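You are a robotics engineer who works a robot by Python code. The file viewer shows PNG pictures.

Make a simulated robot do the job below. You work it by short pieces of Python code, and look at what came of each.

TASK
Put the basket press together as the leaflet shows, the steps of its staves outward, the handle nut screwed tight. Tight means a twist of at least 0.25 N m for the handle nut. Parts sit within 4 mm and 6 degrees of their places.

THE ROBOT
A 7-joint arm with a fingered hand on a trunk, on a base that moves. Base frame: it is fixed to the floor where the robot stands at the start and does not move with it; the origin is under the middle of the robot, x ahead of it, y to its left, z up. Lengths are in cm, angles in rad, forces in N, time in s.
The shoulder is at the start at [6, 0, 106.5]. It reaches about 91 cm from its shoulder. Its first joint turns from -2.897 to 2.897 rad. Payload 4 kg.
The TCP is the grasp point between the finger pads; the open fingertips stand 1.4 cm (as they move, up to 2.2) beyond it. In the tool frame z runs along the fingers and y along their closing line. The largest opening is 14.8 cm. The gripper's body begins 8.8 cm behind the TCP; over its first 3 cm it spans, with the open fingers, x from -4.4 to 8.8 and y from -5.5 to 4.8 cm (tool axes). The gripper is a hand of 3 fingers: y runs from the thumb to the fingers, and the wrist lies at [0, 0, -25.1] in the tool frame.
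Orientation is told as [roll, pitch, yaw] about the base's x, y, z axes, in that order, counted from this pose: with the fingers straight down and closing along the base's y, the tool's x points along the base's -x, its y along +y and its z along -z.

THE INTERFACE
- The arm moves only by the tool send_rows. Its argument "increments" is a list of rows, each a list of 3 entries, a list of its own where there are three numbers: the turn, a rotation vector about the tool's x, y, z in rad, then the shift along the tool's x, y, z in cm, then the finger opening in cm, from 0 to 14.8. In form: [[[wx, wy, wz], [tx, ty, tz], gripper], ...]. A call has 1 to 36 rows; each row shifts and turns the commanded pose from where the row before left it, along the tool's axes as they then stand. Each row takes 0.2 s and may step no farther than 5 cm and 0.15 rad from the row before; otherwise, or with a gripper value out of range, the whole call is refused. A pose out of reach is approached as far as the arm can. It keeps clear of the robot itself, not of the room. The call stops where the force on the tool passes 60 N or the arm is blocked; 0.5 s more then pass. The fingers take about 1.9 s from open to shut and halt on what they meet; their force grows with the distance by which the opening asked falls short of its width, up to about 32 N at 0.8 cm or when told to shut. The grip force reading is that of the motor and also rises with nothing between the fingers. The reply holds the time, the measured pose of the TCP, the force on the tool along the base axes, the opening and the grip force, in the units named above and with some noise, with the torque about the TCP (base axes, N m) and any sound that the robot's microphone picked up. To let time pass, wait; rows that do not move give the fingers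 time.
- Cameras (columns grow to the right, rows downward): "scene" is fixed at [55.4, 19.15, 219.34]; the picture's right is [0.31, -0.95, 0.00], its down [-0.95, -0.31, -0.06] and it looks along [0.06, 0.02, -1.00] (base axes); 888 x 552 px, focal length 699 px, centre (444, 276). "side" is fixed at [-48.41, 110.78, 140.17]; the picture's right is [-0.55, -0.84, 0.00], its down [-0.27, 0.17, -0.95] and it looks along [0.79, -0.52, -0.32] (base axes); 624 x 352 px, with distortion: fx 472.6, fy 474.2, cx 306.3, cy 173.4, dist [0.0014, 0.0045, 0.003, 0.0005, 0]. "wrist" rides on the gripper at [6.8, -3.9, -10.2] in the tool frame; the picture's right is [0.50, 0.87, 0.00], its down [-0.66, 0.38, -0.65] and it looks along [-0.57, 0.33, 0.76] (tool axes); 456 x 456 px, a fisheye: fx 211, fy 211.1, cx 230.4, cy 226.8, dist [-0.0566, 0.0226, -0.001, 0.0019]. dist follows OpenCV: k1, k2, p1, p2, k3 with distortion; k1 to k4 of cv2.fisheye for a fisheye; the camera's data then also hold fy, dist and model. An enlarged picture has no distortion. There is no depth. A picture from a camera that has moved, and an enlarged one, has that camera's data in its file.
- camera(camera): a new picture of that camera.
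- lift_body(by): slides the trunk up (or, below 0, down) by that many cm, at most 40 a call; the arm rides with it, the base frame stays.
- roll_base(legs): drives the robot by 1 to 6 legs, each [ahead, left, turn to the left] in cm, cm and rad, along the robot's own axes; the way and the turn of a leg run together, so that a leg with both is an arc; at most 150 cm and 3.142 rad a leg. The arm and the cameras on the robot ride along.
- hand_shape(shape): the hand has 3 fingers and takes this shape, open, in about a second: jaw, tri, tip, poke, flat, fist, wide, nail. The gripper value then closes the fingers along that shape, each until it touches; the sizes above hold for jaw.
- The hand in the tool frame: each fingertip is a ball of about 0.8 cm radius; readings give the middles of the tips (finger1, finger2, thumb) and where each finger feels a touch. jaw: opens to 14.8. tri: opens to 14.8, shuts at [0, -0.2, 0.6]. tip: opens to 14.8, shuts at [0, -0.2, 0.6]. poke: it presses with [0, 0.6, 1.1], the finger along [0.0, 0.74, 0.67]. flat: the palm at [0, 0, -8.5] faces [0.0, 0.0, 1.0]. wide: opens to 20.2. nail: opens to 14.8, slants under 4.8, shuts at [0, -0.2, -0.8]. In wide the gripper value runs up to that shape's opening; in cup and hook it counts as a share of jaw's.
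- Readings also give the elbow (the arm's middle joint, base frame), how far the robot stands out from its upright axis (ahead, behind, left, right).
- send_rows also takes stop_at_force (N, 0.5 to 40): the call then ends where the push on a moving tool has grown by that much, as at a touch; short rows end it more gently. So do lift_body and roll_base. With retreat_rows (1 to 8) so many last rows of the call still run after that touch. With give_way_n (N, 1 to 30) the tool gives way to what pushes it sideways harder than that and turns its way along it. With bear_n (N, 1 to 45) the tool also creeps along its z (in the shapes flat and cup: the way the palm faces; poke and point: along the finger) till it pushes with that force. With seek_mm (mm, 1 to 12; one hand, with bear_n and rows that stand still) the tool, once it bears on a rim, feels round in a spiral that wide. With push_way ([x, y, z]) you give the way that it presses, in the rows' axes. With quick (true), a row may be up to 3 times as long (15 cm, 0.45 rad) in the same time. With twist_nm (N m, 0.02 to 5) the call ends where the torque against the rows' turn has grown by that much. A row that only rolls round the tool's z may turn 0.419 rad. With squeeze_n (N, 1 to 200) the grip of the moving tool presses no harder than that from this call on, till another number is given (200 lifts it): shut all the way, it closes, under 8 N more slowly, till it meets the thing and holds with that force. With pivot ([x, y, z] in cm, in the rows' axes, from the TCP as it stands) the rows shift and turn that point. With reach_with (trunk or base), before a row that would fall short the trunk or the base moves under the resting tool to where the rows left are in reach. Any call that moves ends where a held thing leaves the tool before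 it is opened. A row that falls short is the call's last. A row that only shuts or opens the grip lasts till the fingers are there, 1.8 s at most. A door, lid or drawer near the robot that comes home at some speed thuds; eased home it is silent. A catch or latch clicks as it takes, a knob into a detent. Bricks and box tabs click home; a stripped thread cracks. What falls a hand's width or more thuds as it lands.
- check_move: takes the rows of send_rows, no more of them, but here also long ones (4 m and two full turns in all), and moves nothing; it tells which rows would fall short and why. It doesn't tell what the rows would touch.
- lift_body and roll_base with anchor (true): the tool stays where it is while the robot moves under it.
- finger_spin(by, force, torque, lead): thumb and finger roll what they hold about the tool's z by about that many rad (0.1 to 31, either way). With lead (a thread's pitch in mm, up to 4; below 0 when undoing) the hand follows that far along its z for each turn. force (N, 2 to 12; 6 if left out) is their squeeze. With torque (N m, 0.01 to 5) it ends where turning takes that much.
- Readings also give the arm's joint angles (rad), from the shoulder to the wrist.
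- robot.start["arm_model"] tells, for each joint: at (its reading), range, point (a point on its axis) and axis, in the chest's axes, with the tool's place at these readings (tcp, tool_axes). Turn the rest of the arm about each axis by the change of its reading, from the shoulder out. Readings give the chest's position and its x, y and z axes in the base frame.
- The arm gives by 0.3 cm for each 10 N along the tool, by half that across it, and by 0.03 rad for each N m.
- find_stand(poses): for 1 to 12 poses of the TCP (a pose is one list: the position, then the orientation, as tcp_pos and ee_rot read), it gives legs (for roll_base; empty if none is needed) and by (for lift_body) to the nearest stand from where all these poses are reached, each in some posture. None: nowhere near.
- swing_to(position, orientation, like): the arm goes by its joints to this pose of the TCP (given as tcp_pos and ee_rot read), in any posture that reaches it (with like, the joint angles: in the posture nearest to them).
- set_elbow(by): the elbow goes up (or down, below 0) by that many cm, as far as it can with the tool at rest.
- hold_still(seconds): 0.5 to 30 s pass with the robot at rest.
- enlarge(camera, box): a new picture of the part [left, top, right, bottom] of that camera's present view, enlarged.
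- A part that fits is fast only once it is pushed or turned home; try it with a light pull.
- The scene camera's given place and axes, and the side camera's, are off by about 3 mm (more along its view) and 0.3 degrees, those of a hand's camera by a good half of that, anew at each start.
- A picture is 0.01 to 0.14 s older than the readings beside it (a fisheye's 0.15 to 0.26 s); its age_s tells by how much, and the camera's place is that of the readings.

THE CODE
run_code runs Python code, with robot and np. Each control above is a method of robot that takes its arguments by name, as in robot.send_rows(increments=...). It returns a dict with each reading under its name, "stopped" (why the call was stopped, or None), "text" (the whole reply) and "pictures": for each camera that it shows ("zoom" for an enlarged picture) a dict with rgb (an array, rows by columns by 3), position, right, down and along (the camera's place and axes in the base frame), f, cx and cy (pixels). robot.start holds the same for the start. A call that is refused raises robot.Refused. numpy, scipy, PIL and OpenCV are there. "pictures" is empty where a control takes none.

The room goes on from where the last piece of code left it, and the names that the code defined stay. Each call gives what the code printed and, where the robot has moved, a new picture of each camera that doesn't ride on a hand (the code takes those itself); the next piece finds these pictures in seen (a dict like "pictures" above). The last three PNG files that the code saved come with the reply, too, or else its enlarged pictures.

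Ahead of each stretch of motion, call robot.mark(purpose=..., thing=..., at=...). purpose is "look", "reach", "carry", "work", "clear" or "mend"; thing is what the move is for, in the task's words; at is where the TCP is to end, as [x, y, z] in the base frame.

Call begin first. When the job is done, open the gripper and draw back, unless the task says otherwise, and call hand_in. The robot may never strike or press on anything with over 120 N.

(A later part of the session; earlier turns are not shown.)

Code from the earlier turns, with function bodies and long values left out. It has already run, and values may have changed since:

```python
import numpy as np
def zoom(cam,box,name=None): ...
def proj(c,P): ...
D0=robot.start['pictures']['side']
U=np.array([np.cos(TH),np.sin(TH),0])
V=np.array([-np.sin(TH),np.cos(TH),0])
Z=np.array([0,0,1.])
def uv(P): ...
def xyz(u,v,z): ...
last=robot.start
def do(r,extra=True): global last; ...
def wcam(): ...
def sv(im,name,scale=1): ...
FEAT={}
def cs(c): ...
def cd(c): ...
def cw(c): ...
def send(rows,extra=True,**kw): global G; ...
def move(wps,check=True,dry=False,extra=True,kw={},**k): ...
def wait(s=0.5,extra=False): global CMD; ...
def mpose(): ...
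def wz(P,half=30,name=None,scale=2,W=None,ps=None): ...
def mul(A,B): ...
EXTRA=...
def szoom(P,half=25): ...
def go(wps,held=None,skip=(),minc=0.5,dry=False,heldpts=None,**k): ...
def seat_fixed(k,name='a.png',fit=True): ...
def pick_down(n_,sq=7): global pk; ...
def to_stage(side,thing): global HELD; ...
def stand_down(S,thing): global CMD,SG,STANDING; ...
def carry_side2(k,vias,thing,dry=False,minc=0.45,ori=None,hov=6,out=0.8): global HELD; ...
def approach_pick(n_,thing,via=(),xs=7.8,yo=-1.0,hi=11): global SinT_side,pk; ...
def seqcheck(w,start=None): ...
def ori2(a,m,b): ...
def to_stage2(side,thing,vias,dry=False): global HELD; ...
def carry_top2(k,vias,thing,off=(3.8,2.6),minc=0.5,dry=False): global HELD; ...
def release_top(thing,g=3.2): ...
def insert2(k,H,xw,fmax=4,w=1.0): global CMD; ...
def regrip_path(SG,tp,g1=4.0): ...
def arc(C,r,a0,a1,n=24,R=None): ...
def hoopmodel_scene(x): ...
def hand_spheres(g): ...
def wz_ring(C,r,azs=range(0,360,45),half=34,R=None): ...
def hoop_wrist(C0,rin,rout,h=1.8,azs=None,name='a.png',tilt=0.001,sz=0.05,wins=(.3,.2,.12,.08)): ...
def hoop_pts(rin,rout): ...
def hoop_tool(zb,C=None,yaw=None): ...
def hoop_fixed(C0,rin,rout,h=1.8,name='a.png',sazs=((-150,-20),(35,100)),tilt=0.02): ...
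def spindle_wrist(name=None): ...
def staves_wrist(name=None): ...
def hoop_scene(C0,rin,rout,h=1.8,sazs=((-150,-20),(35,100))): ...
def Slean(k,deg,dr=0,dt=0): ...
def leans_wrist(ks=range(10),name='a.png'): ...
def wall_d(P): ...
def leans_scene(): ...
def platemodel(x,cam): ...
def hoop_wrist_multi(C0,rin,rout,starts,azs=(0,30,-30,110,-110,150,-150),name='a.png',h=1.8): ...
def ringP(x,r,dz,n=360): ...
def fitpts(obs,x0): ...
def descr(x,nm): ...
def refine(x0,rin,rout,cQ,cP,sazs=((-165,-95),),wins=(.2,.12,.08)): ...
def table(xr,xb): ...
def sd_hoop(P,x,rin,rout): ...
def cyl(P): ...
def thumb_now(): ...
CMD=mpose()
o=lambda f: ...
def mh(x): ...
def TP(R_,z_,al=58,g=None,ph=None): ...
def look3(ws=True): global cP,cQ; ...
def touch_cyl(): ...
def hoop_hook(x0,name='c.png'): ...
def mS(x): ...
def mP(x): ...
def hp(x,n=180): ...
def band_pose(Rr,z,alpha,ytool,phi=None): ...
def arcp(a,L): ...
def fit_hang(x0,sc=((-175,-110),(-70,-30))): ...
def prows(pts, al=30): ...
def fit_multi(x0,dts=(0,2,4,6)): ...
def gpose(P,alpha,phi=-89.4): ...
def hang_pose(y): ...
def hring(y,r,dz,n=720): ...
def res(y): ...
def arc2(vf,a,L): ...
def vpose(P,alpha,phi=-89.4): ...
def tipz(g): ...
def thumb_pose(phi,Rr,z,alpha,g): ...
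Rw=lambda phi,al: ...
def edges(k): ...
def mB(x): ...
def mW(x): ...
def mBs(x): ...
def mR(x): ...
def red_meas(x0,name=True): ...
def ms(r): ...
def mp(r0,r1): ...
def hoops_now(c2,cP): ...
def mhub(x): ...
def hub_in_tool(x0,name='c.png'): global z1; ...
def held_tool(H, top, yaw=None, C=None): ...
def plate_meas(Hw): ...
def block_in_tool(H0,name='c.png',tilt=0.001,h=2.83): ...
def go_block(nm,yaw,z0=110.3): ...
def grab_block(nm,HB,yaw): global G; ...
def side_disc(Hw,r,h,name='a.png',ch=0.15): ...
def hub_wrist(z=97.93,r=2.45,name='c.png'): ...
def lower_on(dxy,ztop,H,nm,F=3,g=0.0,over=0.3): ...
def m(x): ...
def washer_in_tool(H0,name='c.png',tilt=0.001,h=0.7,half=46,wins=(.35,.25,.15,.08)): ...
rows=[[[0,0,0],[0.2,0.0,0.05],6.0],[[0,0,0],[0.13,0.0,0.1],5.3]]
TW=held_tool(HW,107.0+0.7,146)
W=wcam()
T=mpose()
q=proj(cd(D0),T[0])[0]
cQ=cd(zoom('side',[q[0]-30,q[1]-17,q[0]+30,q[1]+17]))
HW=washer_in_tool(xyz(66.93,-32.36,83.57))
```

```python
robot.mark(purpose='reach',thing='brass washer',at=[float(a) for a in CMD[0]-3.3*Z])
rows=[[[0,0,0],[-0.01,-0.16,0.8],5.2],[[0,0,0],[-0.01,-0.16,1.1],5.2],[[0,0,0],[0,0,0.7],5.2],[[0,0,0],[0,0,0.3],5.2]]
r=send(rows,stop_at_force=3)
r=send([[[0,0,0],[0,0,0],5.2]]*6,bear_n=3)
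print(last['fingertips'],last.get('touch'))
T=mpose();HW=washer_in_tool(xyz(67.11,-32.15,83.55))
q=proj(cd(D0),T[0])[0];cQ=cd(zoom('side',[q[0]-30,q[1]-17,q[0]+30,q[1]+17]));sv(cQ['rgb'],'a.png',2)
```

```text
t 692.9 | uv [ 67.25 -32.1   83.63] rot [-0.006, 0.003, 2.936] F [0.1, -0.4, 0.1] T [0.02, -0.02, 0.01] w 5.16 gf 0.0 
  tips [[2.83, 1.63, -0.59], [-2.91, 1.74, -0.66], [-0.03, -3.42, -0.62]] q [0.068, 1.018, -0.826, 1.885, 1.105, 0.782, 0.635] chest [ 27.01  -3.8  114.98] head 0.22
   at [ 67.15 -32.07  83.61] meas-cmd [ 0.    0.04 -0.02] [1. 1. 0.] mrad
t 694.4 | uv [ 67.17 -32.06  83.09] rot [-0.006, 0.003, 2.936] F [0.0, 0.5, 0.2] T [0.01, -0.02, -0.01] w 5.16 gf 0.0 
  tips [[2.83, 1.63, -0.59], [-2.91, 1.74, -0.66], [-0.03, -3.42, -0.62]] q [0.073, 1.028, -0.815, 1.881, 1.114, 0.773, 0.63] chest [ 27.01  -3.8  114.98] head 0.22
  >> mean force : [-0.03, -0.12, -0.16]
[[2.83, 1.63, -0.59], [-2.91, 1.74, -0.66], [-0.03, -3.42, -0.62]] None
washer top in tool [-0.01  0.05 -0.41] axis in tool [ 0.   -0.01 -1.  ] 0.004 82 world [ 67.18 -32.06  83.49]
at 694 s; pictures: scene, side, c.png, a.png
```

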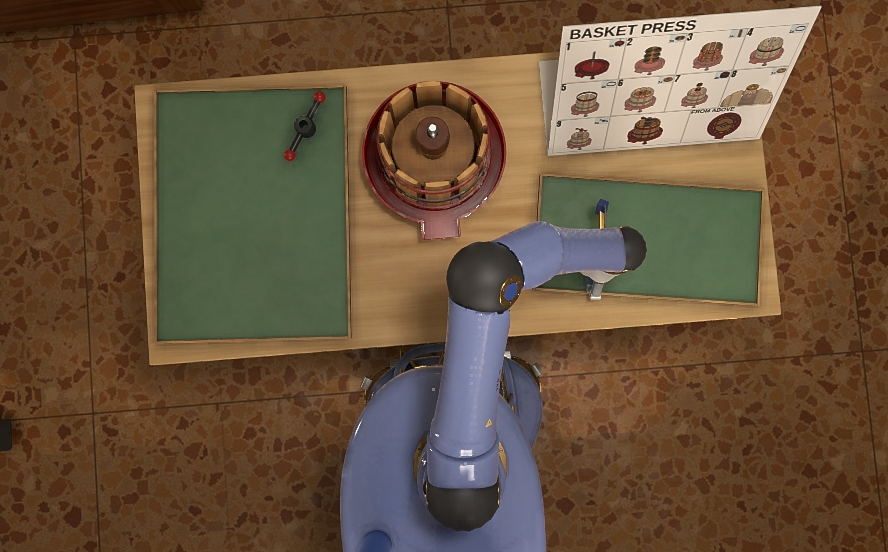

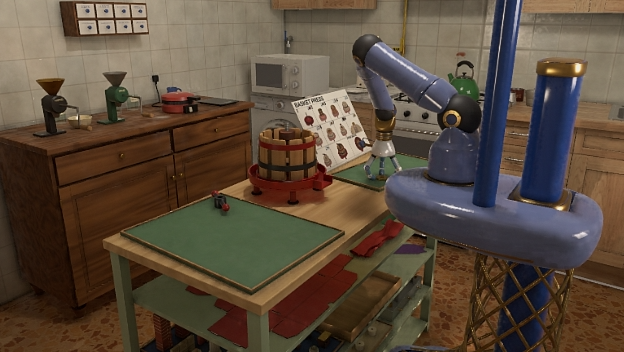

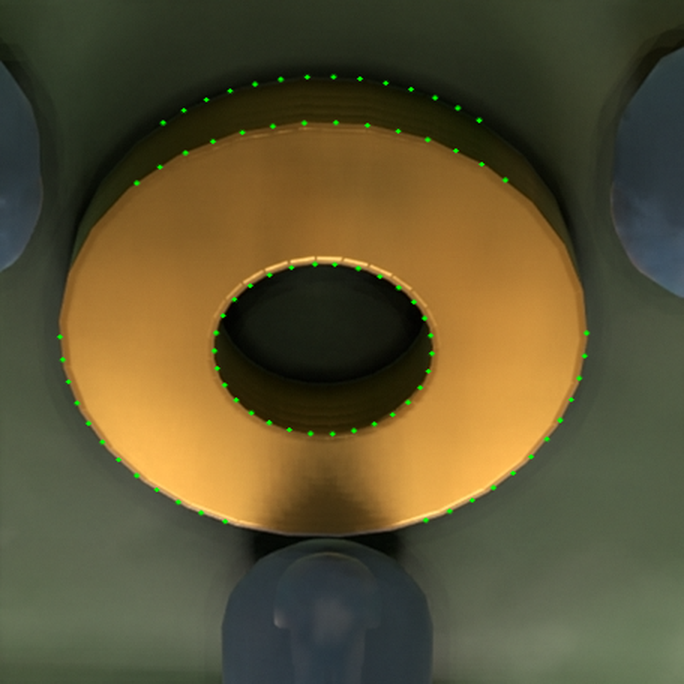

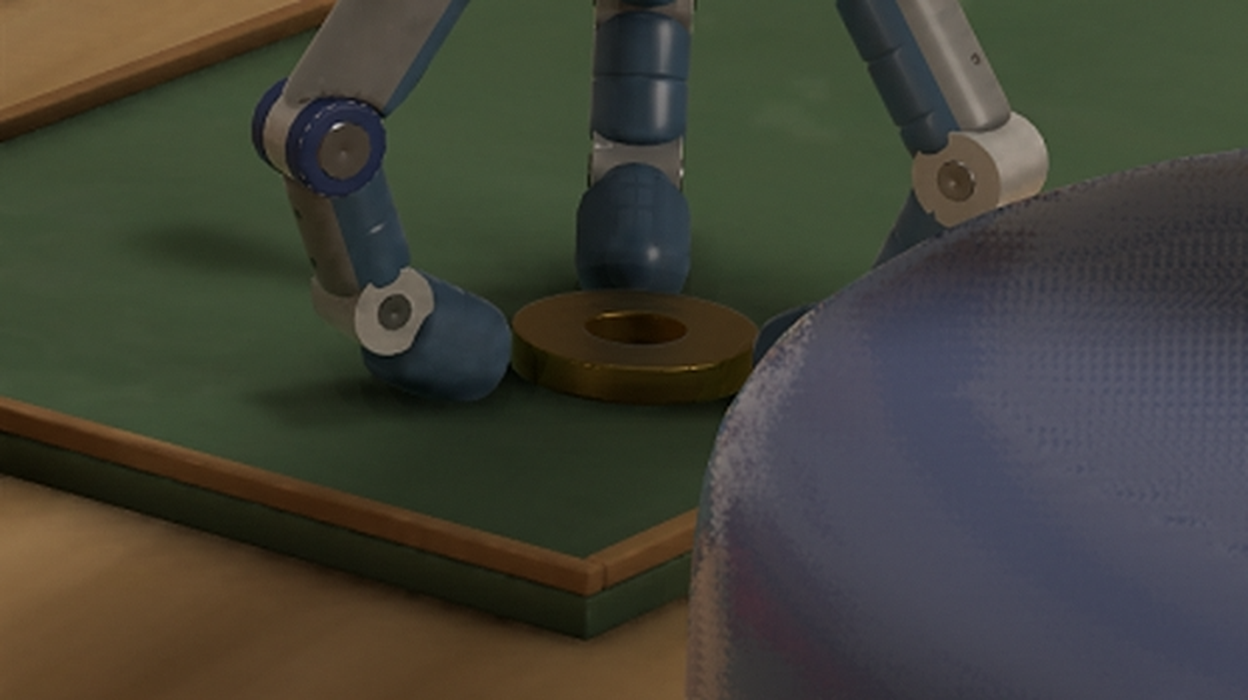

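```python
r=send([[[0,0,0],[0,0,0],5.2]]*4,bear_n=3.5)
print(last['fingertips'],last.get('touch'))
if last['mean force'][2]<2.2:
    r=send([[[0,0,0],[0,0,0],5.2]]*3,bear_n=3.5);print(last['fingertips'],last.get('touch'))
r=send([[[0,0,0],[0,0,0],0.0]]*2,bear_n=3.5,squeeze_n=5)
print(last['fingertips'],last.get('touch'),last['gripper_width'],last['grip_force'])
T=mpose();HW=washer_in_tool(T[0]+T[1]@[0,0.05,-0.6],tilt=0.03)
q=proj(cd(D0),T[0])[0];cQ=cd(zoom('side',[q[0]-30,q[1]-17,q[0]+30,q[1]+17]));sv(cQ['rgb'],'a.png',2)
```

```text
t 695.5 | uv [ 67.1  -32.05  83.07] rot [-0.006, 0.003, 2.936] F [1.1, 0.2, 3.8] T [0.01, -0.02, -0.01] w 5.11 gf 0.0 
  tips [[2.83, 1.63, -0.59], [-2.91, 1.74, -0.66], [-0.03, -3.42, -0.62]] q [0.075, 1.03, -0.813, 1.88, 1.115, 0.771, 0.63] chest [ 26.99  -3.78 114.98] head 0.22
  >> mean force : [0.37, 0.3, 3.12]
  >> touch : [[2.47, 1.66, 0.22], [-2.59, 1.56, 0.13], [-0.09, -2.96, 0.28]]
[[2.83, 1.63, -0.59], [-2.91, 1.74, -0.66], [-0.03, -3.42, -0.62]] [[2.47, 1.66, 0.22], [-2.59, 1.56, 0.13], [-0.09, -2.96, 0.28]]
t 696.4 | uv [ 67.17 -32.14  82.91] rot [-0.006, 0.003, 2.936] F [0.0, 0.1, 0.1] T [0.02, -0.02, 0.01] w 3.86 gf 4.9 
  tips [[2.3, 1.29, -0.63], [-2.39, 1.39, -0.66], [-0.07, -2.83, -0.69]] q [0.075, 1.03, -0.812, 1.88, 1.117, 0.771, 0.628] chest [ 26.99  -3.81 114.98] head 0.22
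  >> mean force : [-0.03, -0.1, 0.72]
  >> touch : [[1.82, 1.11, -0.52], [-1.93, 1.04, -0.64], [0.07, -2.19, -0.51]]
[[2.3, 1.29, -0.63], [-2.39, 1.39, -0.66], [-0.07, -2.83, -0.69]] [[1.82, 1.11, -0.52], [-1.93, 1.04, -0.64], [0.07, -2.19, -0.51]] 3.86 4.9
washer top in tool [ 0.03  0.   -0.65] axis in tool [ 0. -0. -1.] 0.003 82 world [ 67.22 -32.12  83.59]
at 696 s; pictures: scene, side, c.png, a.png
```

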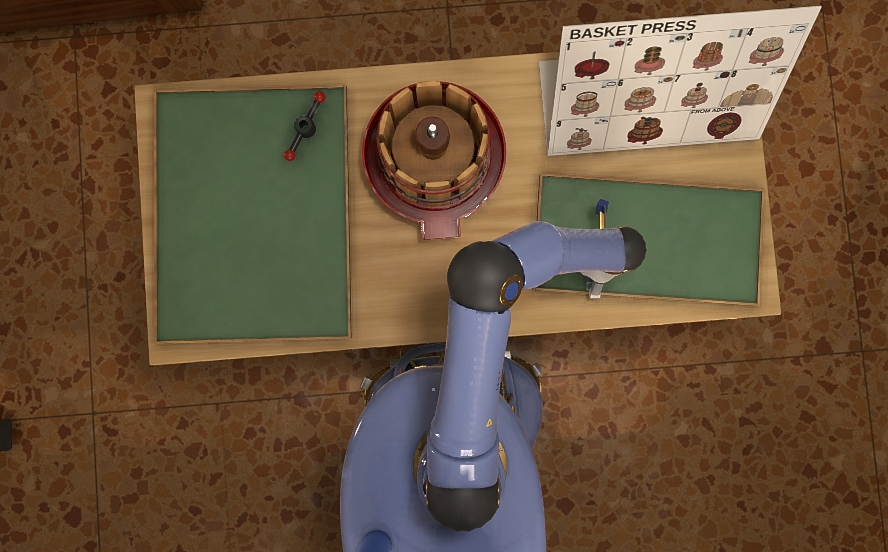

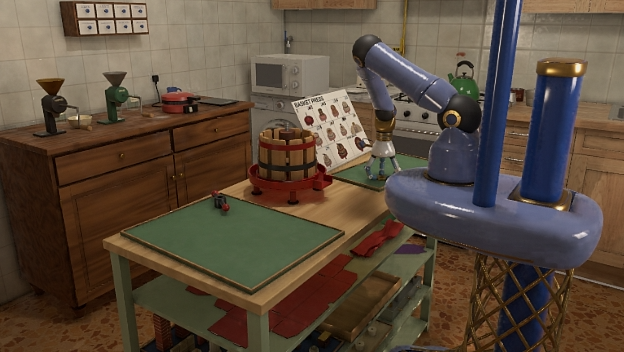

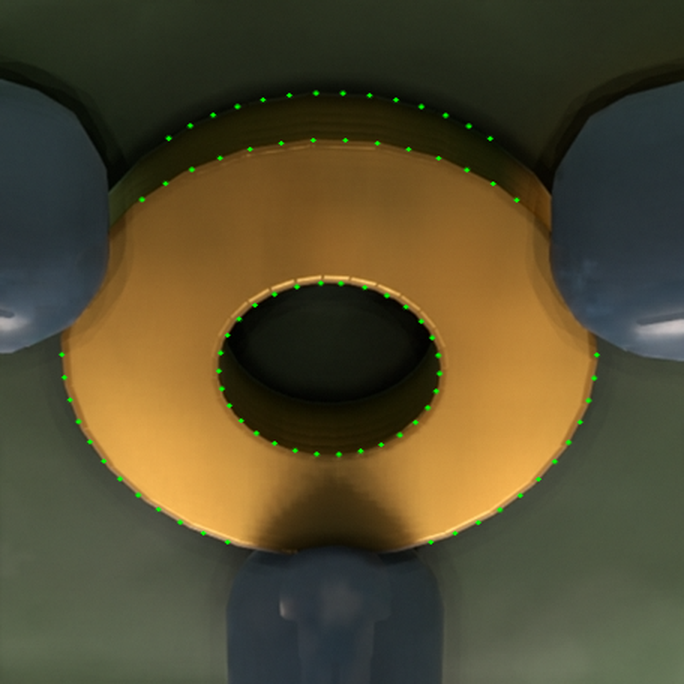

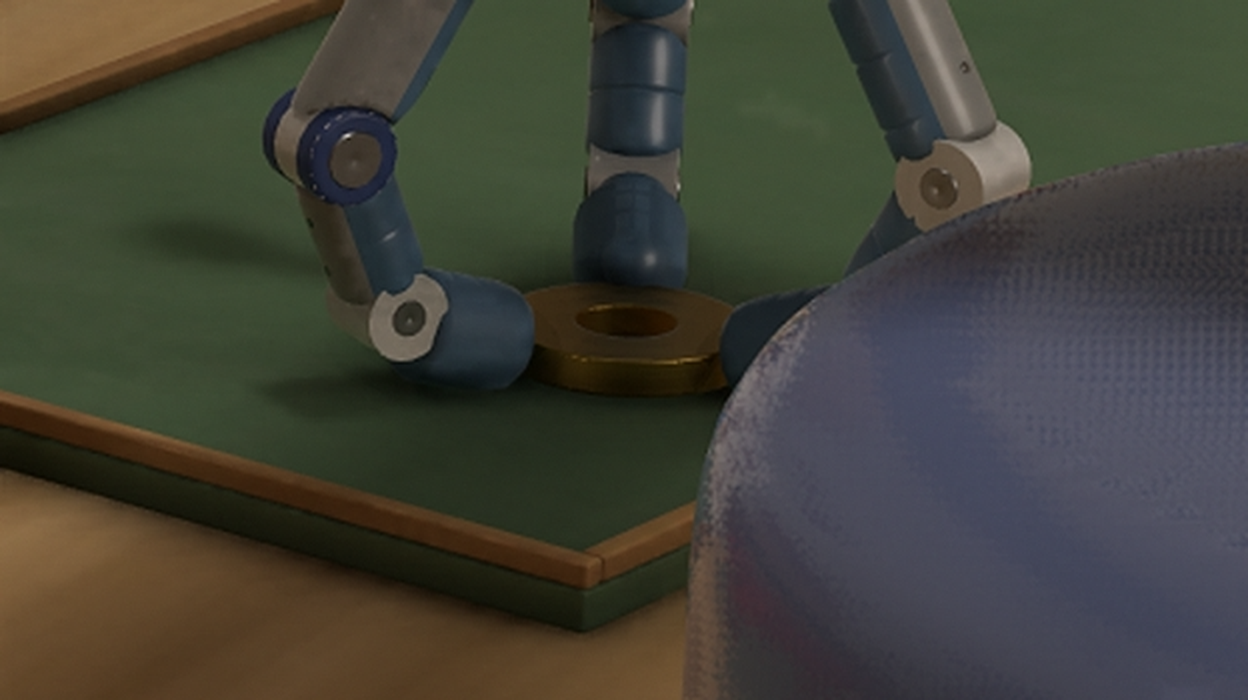

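```python
r=send([[[0,0,0],[0,0,0],0.0]]*3,bear_n=4)
print(last['fingertips'],last.get('touch'),last['gripper_width'],last['grip_force'])
T=mpose();HW=washer_in_tool(T[0]+T[1]@[0,0.0,-0.7],tilt=0.03)
TW=held_tool(HW,107.0+0.7,146)
robot.mark(purpose='carry',thing='brass washer',at=[float(a) for a in TW[0]])
r=send([[[0,0,0],[0,0,-0.4],0.0],[[0,0,0],[0,0,-0.6],0.0],[[0,0,0],[0,0,-0.5],0.0]])
print(last['fingertips'],last.get('touch'),last['gripper_width'],last['grip_force'])
T=mpose();HW=washer_in_tool(T[0]+T[1]@[0,0.0,-0.65],tilt=0.05)
q=proj(cd(D0),T[0])[0];cQ=cd(zoom('side',[q[0]-30,q[1]-17,q[0]+30,q[1]+17]));sv(cQ['rgb'],'a.png',2)
```

```text
t 697.2 | uv [ 67.19 -32.1   82.91] rot [-0.006, 0.003, 2.936] F [-0.8, 1.1, 3.3] T [0.0, 0.03, 0.0] w 3.84 gf 4.7 
  tips [[2.18, 1.31, -0.94], [-2.34, 1.39, -0.88], [0.02, -2.69, -0.9]] q [0.075, 1.03, -0.812, 1.88, 1.117, 0.771, 0.63] chest [ 26.99  -3.78 114.99] head 0.22
  >> mean force : [0.16, 0.28, 2.91]
  >> touch : [[1.76, 1.12, -0.47], [-1.94, 1.02, -0.55], [0.09, -2.16, -0.38]]
[[2.18, 1.31, -0.94], [-2.34, 1.39, -0.88], [0.02, -2.69, -0.9]] [[1.76, 1.12, -0.47], [-1.94, 1.02, -0.55], [0.09, -2.16, -0.38]] 3.84 4.7
washer top in tool [ 0.02  0.02 -0.61] axis in tool [ 0.01 -0.01 -1.  ] 0.003 82 world [ 67.22 -32.09  83.55]
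t 698.2 | uv [ 67.13 -32.03  84.35] rot [-0.006, 0.003, 2.936] F [0.6, -0.2, -0.5] T [-0.01, -0.01, 0.04] w 3.76 gf 5.0 
  tips [[2.18, 1.31, -0.94], [-2.33, 1.28, -0.81], [0.02, -2.69, -0.9]] q [0.063, 1.002, -0.833, 1.892, 1.089, 0.787, 0.644] chest [ 27.01  -3.8  114.98] head 0.22
  >> touch : [[1.6, 1.5, -0.16], [-2.05, 0.71, -0.06], [0.44, -2.13, -0.22]]
   at [ 67.1  -32.01  84.35] meas-cmd [-0.11  0.05 -0.09] [ 1.  0. -1.] mrad
[[2.18, 1.31, -0.94], [-2.33, 1.28, -0.81], [0.02, -2.69, -0.9]] [[1.6, 1.5, -0.16], [-2.05, 0.71, -0.06], [0.44, -2.13, -0.22]] 3.76 5.0
washer top in tool [ 0.01  0.04 -0.36] axis in tool [-0.02  0.01 -1.  ] 0.004 82 world [ 67.08 -32.05  84.71]
at 698 s; pictures: scene, side, c.png, a.png
```

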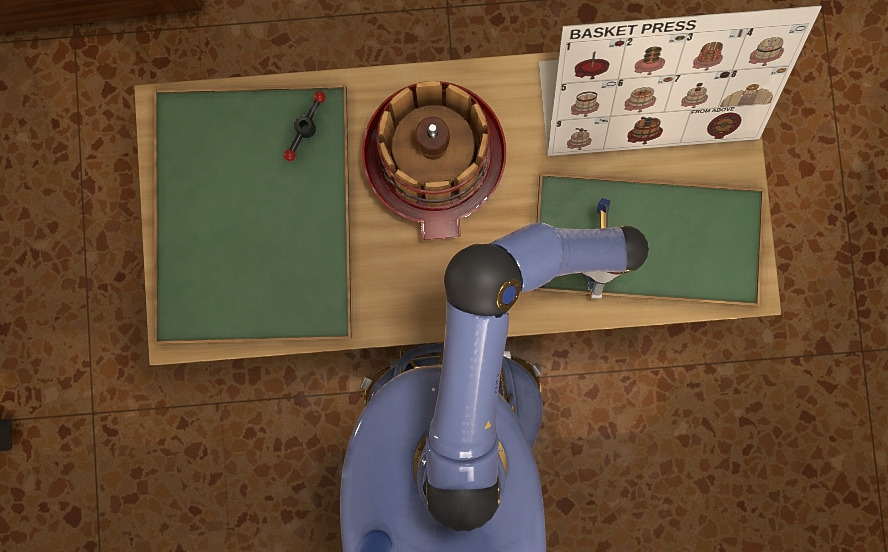

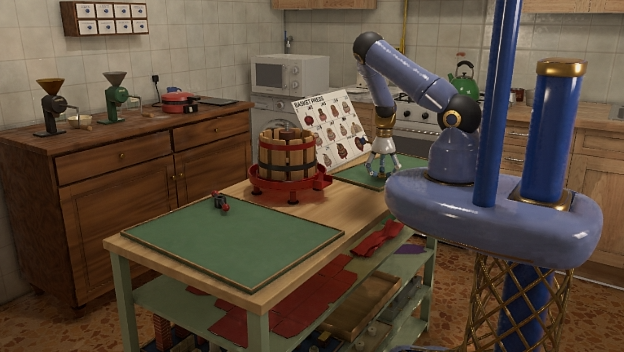

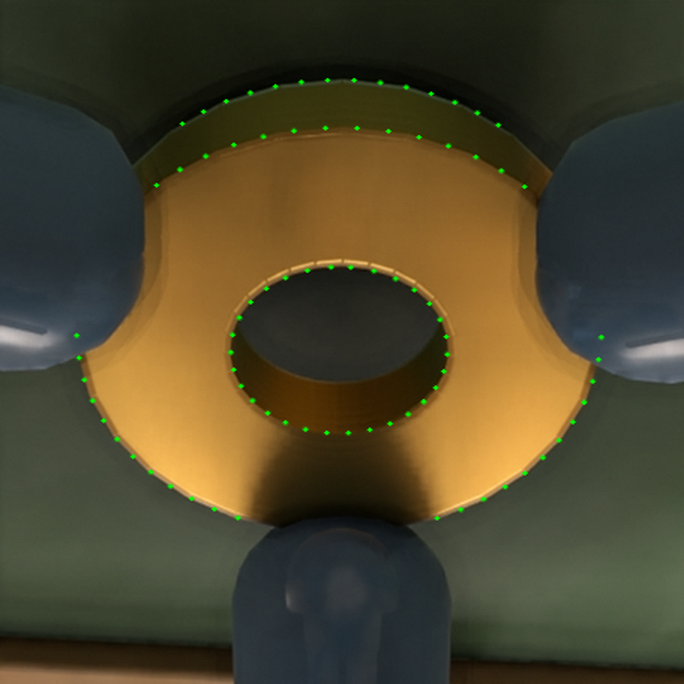

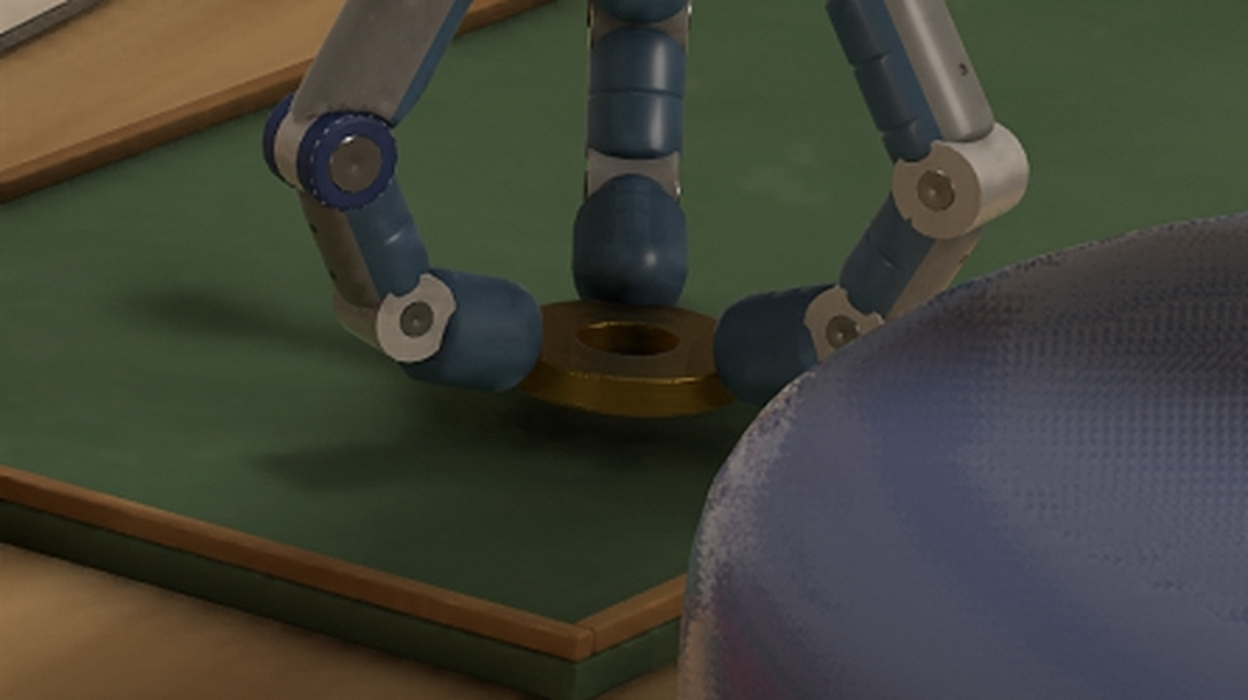

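```python
for k in range(2):
    wait(0.8);print(last['fingertips'],last.get('touch'),last['gripper_width'],last['grip_force'])
    T=mpose();HW=washer_in_tool(T[0]+T[1]@HW[0],tilt=0.05)
```

```text
t 699.0 | uv [ 67.13 -32.03  84.33] rot [-0.006, 0.003, 2.936] F [0.1, 0.1, -0.3] T [0.02, -0.01, -0.04] w 3.76 gf 5.0 
  >> mean force : [0.14, 0.19, -0.78]
  >> touch : [[1.56, 1.52, -0.2], [-2.1, 0.69, -0.09], [0.33, -2.04, -0.23]]
[[2.18, 1.31, -0.94], [-2.33, 1.28, -0.81], [0.02, -2.69, -0.9]] [[1.56, 1.52, -0.2], [-2.1, 0.69, -0.09], [0.33, -2.04, -0.23]] 3.76 5.0
washer top in tool [ 0.01  0.04 -0.36] axis in tool [-0.02  0.01 -1.  ] 0.004 81 world [ 67.08 -32.05  84.7 ]
t 699.8 | uv [ 67.13 -32.03  84.33] rot [-0.006, 0.003, 2.936] F [0.3, -0.2, -0.5] T [0.0, 0.02, 0.0] w 3.76 gf 5.1 
  >> mean force : [0.09, 0.02, -0.46]
  >> touch : [[1.68, 1.47, -0.21], [-2.07, 0.79, -0.14], [0.39, -2.13, -0.18]]
[[2.18, 1.31, -0.94], [-2.33, 1.28, -0.81], [0.02, -2.69, -0.9]] [[1.68, 1.47, -0.21], [-2.07, 0.79, -0.14], [0.39, -2.13, -0.18]] 3.76 5.1
washer top in tool [ 0.02  0.04 -0.37] axis in tool [-0.02  0.01 -1.  ] 0.004 82 world [ 67.09 -32.05  84.71]
at 700 s; pictures: scene, side, c.png
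```

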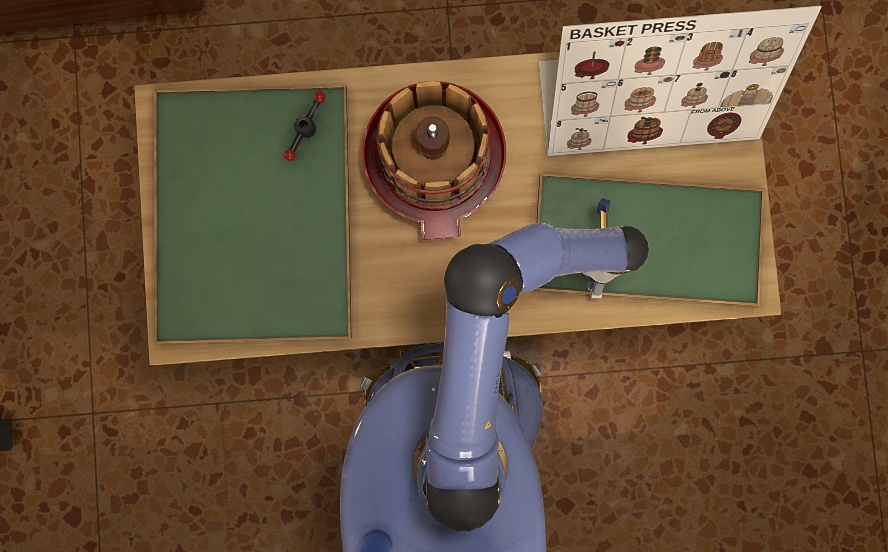

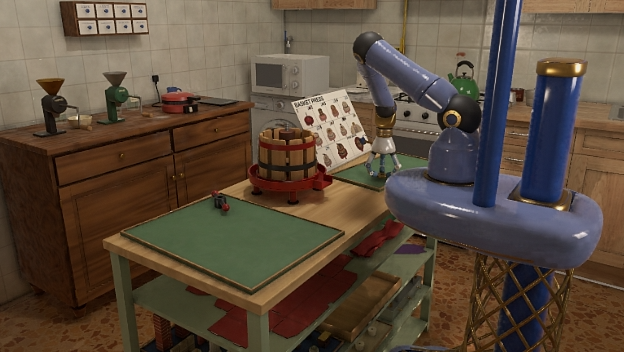

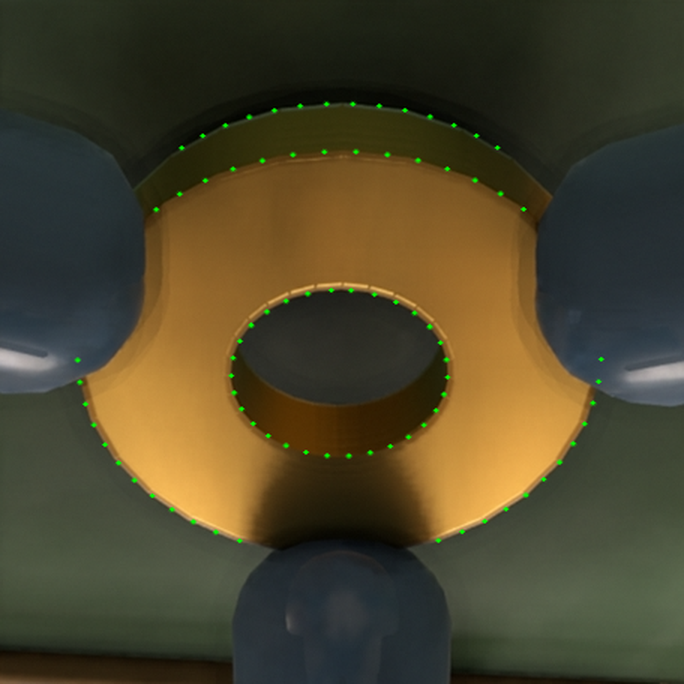

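```python
EXTRA.pop('w',None)
WP=np.array([[2.19*np.cos(a),2.19*np.sin(a),z] for a in np.linspace(0,2*np.pi,16,endpoint=False) for z in (0,-0.7)])
TW=held_tool((HW[0],np.diag([1.,-1,-1])),107.0+0.7,146);p,R=CMD
w=[(p+7*Z,R,0.0,0.45),(0.45*np.r_[p[:2],0]+0.55*np.r_[TW[0][:2],0]+109*Z,TW[1],0.0,0.45),(TW[0]+1.5*Z-2.4*V-1.7*U,TW[1],0.0,0.45),(TW[0],TW[1],0.0)]
G=3.8;P=go([(a[0],a[1],3.8)+tuple(a[3:]) for a in w],held=(HW[0],np.diag([1.,-1,-1])),heldpts=WP,speed=0.6,ease=3,end_ease=3,dry=True);G=0.0
print([uv(a[0]).round(1).tolist() for a in P][::2])
```

```text
21 rows; near: {'hand-table': (1.23, 0.01), 'hand-trayR': (-0.12, 0.01), 'held-trayR': (0.91, 0.01), 'hand-spindle': (0.43, 0.92), 'held-spindle': (1.12, 0.94)}
ok 21 rows
[[67.2, -32.0, 84.4], [67.2, -32.0, 86.5], [67.7, -31.3, 91.3], [69.9, -28.5, 95.3], [72.4, -25.4, 98.9], [74.8, -22.2, 102.4], [77.5, -18.8, 105.6], [80.4, -15.0, 108.0], [83.7, -10.9, 108.9], [87.0, -6.7, 108.8], [89.1, -3.9, 107.6]]
at 700 s; pictures: scene, side
```

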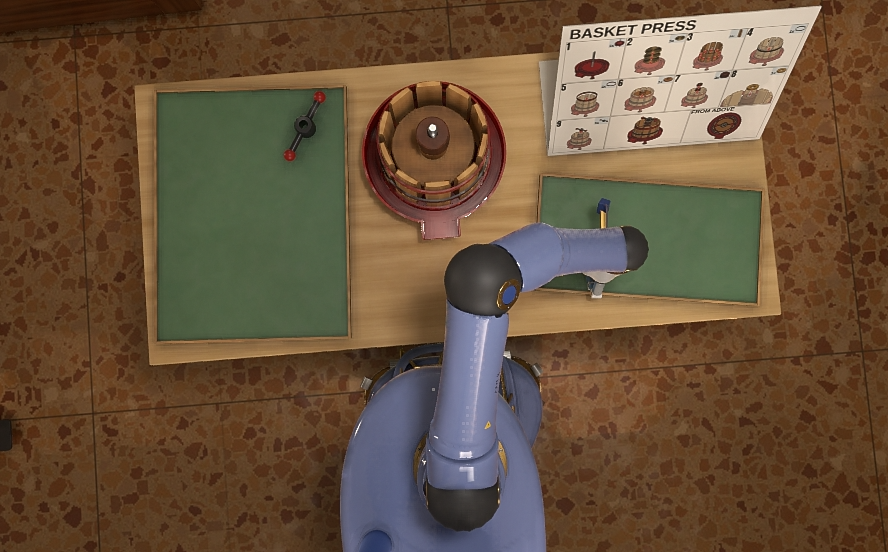

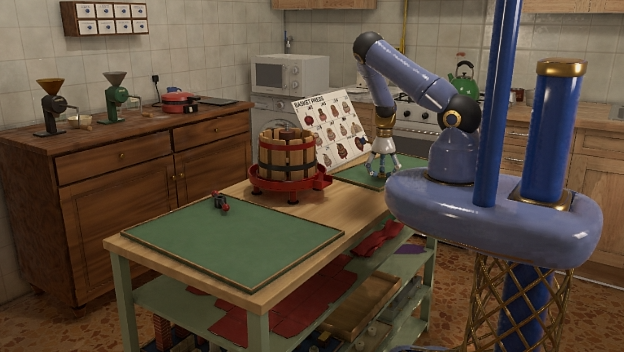

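```python
robot.mark(purpose='carry',thing='brass washer',at=[float(a) for a in TW[0]])
r=move(w,speed=0.6,ease=3,end_ease=3);wait(0.5);print(last['fingertips'],last.get('touch'),last['gripper_width'],last['grip_force'])
T=mpose();HW=washer_in_tool(mul(T,HW)[0],tilt=0.05,wins=(.2,.15,.08))
x2=side_disc(mul(mpose(),HW),2.19,0.7,ch=0.0)
```

```text
t 704.4 | uv [ 89.33  -3.39 107.24] rot [0.001, 0.002, 2.937] F [0.9, 0.2, -0.4] T [-0.01, 0.0, -0.01] w 3.67 gf 4.9 
  tips [[2.2, 1.24, -0.79], [-2.28, 1.34, -0.87], [0.02, -2.69, -0.9]] q [-0.539, 0.941, -1.105, 1.18, 0.813, 1.457, 1.73] chest [ 27.01  -3.8  114.93] head 0.22
  >> touch : [[1.78, 1.11, -0.1], [-1.95, 0.68, -0.1], [0.01, -2.11, -0.15]]
   at [ 89.35  -3.38 107.24] meas-cmd [-0.07  0.04 -0.09] [-1. -1. -4.] mrad
t 704.9 | uv [ 89.35  -3.39 107.23] rot [-0.001, 0.002, 2.936] F [-0.6, -0.7, -0.8] T [-0.01, -0.01, -0.01] w 3.67 gf 5.2 
  >> mean force : [-0.25, -0.07, -0.44]
  >> touch : [[1.79, 1.01, -0.09], [-2.04, 0.72, -0.05], [0.07, -2.06, -0.11]]
[[2.2, 1.24, -0.79], [-2.28, 1.34, -0.87], [0.02, -2.69, -0.9]] [[1.79, 1.01, -0.09], [-2.04, 0.72, -0.05], [0.07, -2.06, -0.11]] 3.67 5.2
washer top in tool [ 0.1   0.04 -0.3 ] axis in tool [ 0.01  0.02 -1.  ] 0.006 81 world [ 89.43  -3.47 107.53]
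wrist [ 0.02 -0.01  1.12] side [ 0.02 -0.01  1.12] [ 1.22 -0.32] 0.005
at 705 s; pictures: scene, side, c.png, a.png
```

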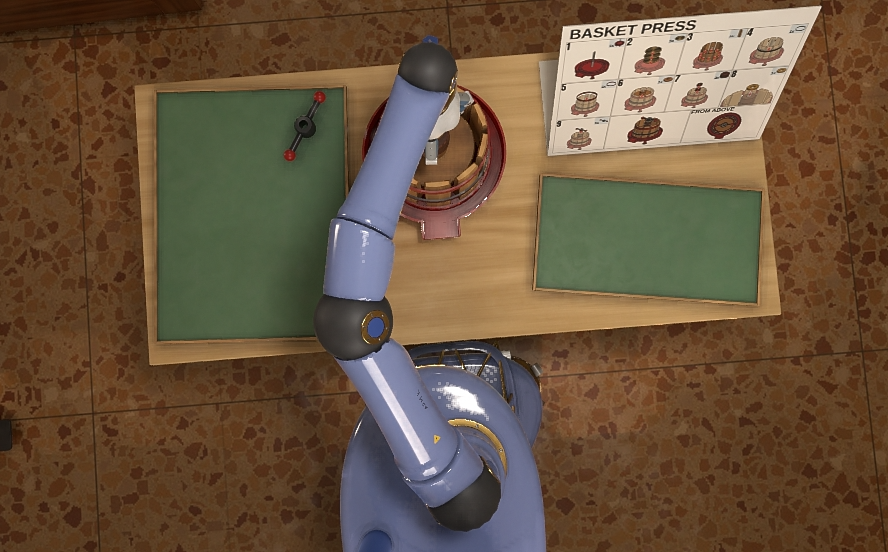

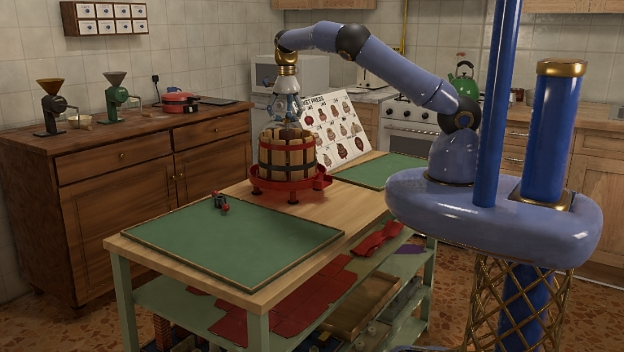

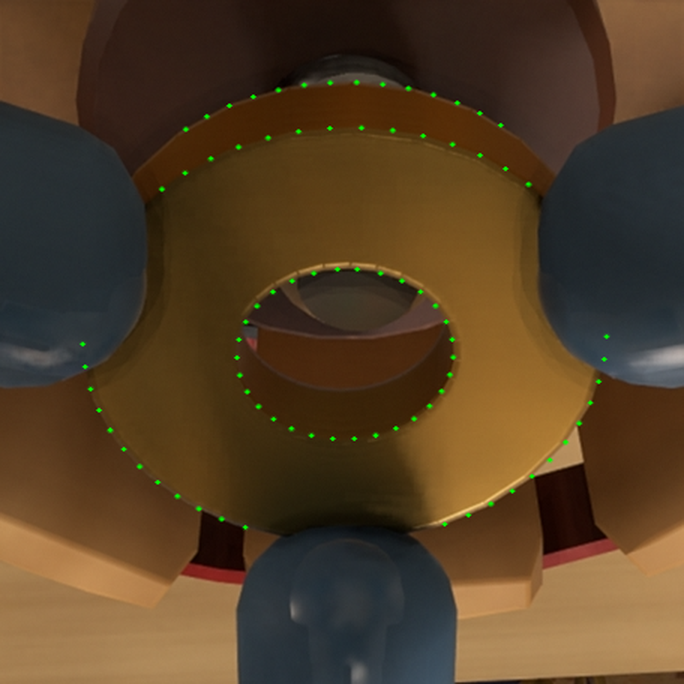

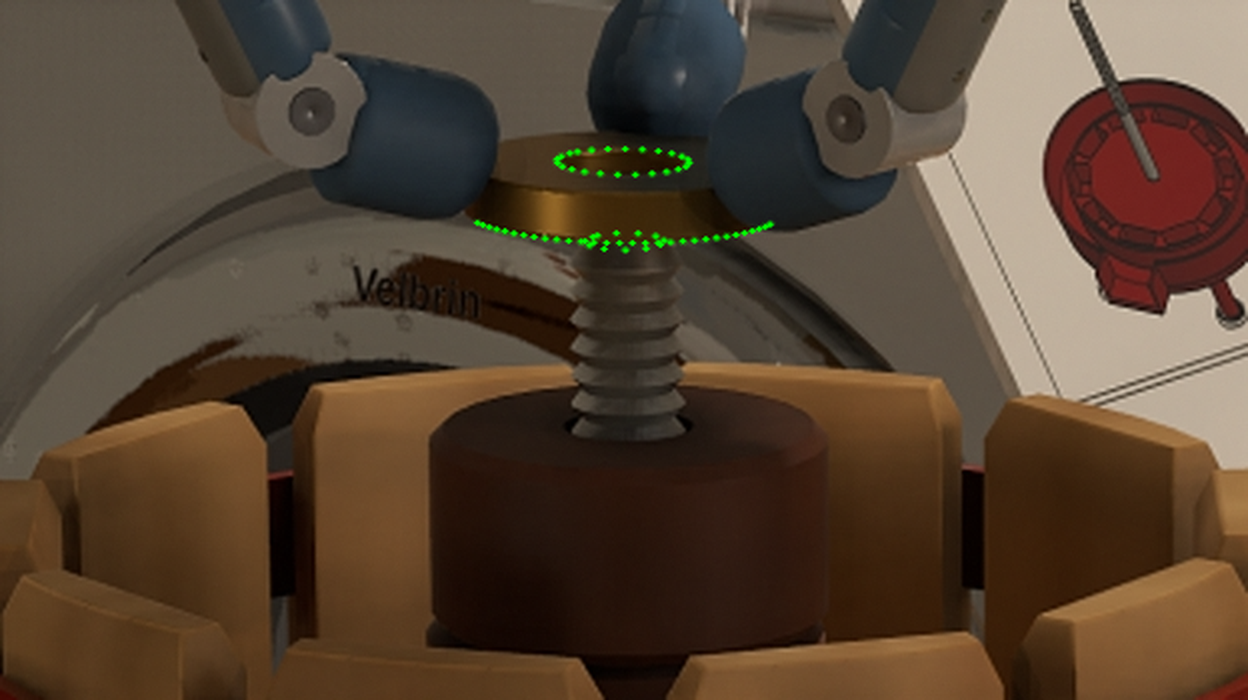

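```python
r=lower_on(0*U,104.32,HW,'brass washer',F=2.5,over=0.1);print(r['stopped'])
T=mpose();q=proj(cd(D0),T[0])[0];cQ=cd(zoom('side',[q[0]-30,q[1]-17,q[0]+30,q[1]+17]));sv(cQ['rgb'],'a.png',2)
ps=mpose();cN1=cw(wz(FEAT['nut']-1.0*Z,48,ps=ps));sv(cN1['rgb'],'c.png',2)
cN2=cs(szoom(FEAT['nut']-1*Z,44));sv(cN2['rgb'],'b.png',1)
```

```text
t 707.2 | uv [ 89.29  -3.46 104.14] rot [-0.003, 0.004, 2.936] F [1.5, -0.3, 1.2] T [0.0, 0.01, -0.03] w 3.62 gf 5.3 | STOP: stopped in row 5: the force on the tool changed by as much as was asked; the commanded pose now lies on the row's line, as far along as the tool got
  tips [[2.2, 1.24, -0.79], [-2.28, 1.34, -0.87], [-0.02, -2.57, -0.76]] q [-0.546, 0.967, -1.079, 1.232, 0.831, 1.388, 1.71] chest [ 27.01  -3.8  114.93] head 0.22
  >> touch : [[1.96, 1.11, -0.13], [-1.97, 0.77, -0.03], [0.04, -2.12, -0.03]]
t 707.7 | uv [ 89.29  -3.46 104.14] rot [-0.003, 0.004, 2.936] F [1.3, -1.0, 1.4] T [-0.01, -0.05, -0.01] w 3.62 gf 4.8 
  >> mean force : [0.23, -0.5, 0.93]
  >> touch : [[1.89, 1.13, -0.07], [-2.04, 0.75, -0.14], [0.03, -2.07, -0.07]]
[[2.27, 1.29, -0.8], [-2.28, 1.34, -0.87], [-0.02, -2.57, -0.76]] [[1.89, 1.13, -0.07], [-2.04, 0.75, -0.14], [0.03, -2.07, -0.07]] 3.62 4.8 top at [ 89.38  -3.53 104.52]
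stopped in row 5: the force on the tool changed by as much as was asked; the commanded pose now lies on the row's line, as far along as the tool got
at 708 s; pictures: scene, side, a.png, c.png, b.png
```

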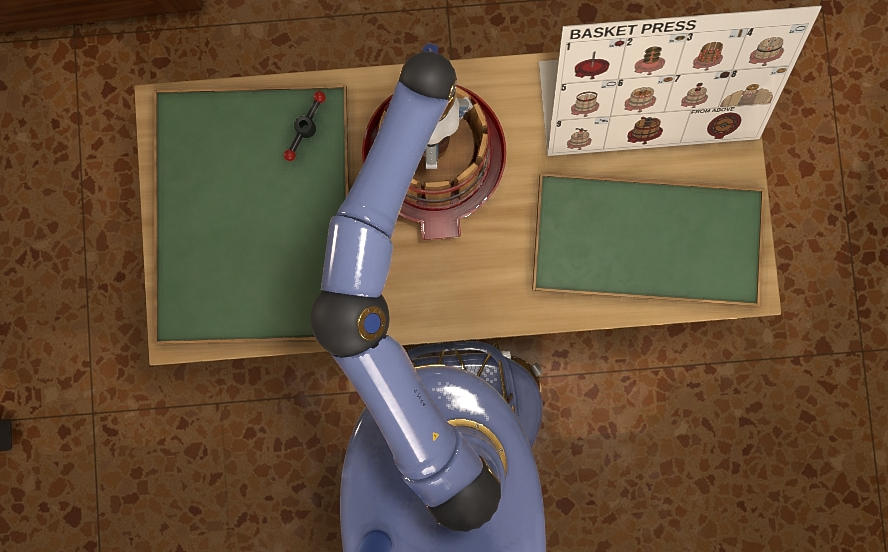

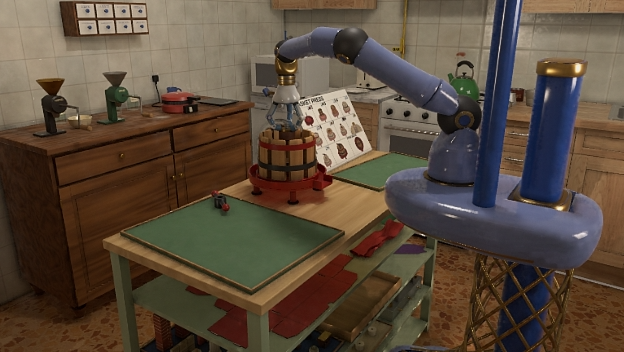

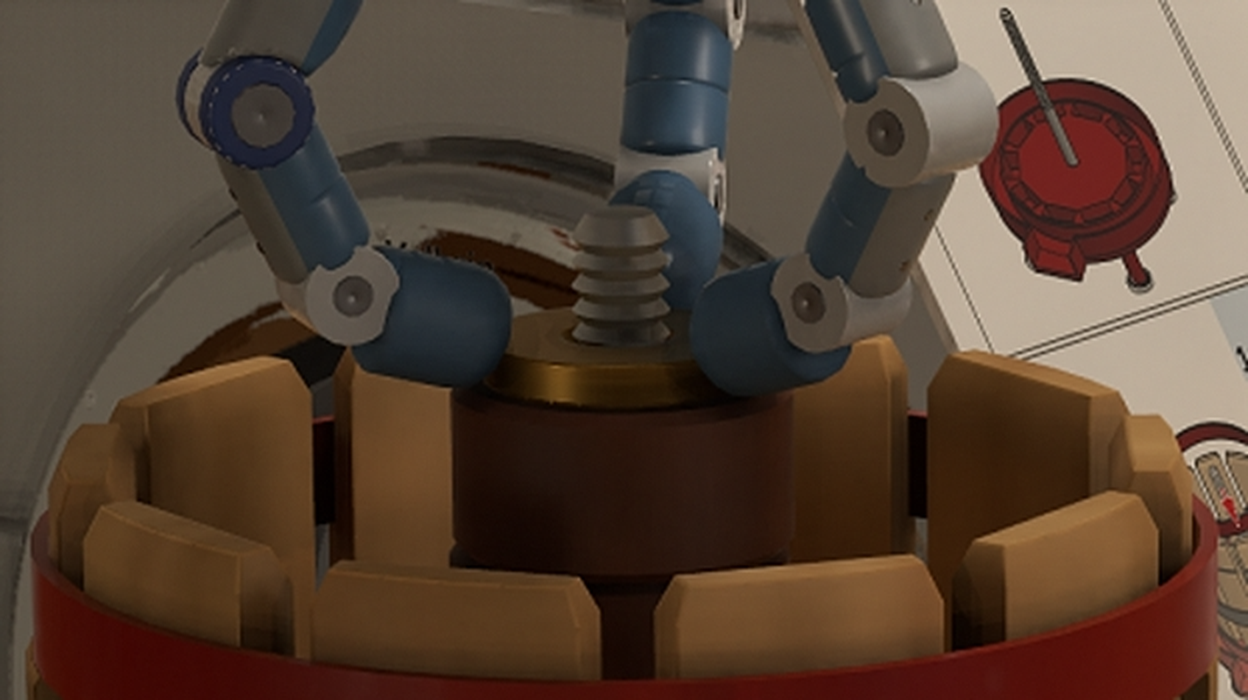

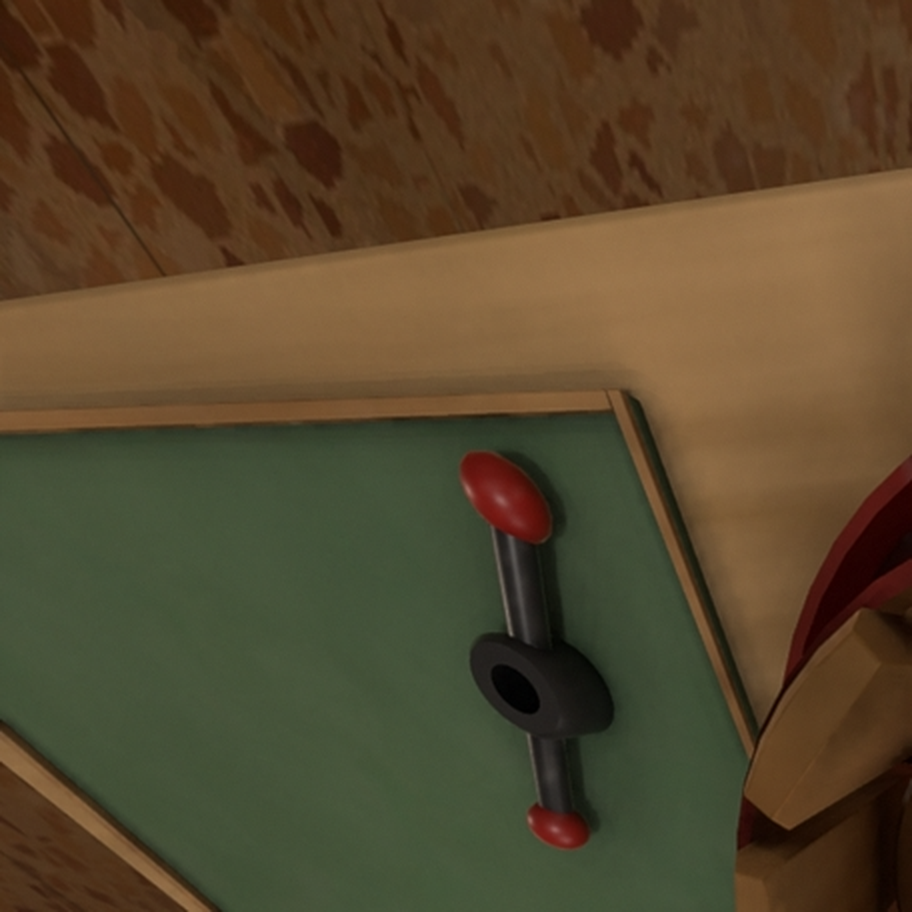

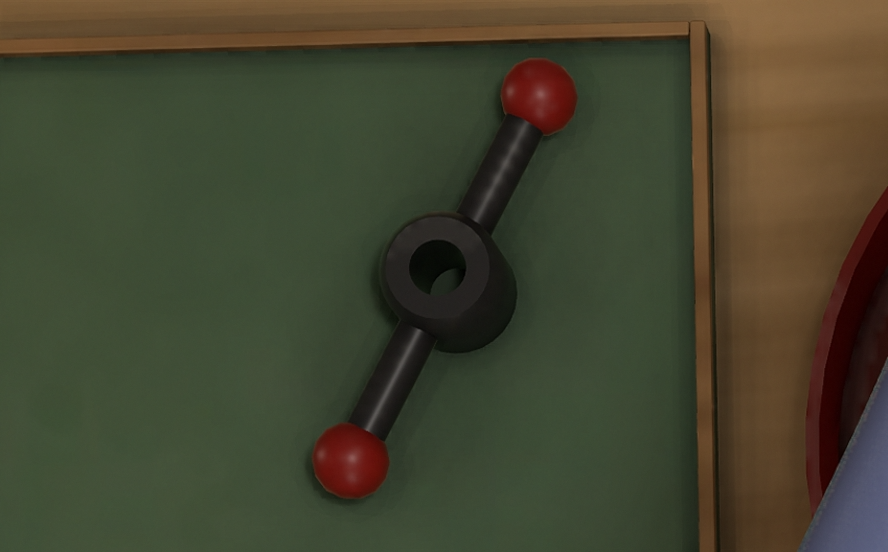

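```python
a=zoom('scene',[552,112,702,156]);sv(a['rgb'],'a.png',1.6)
b=zoom('side',[305,135,369,171]);sv(b['rgb'],'b.png',2)
q=proj(cd(D0),FEAT['nut']-1.2*Z)[0];cN3=cd(zoom('side',[q[0]-26,q[1]-14,q[0]+26,q[1]+15]));sv(cN3['rgb'],'c.png',2)
```

```text
at 708 s; pictures: a.png, b.png, c.png
```

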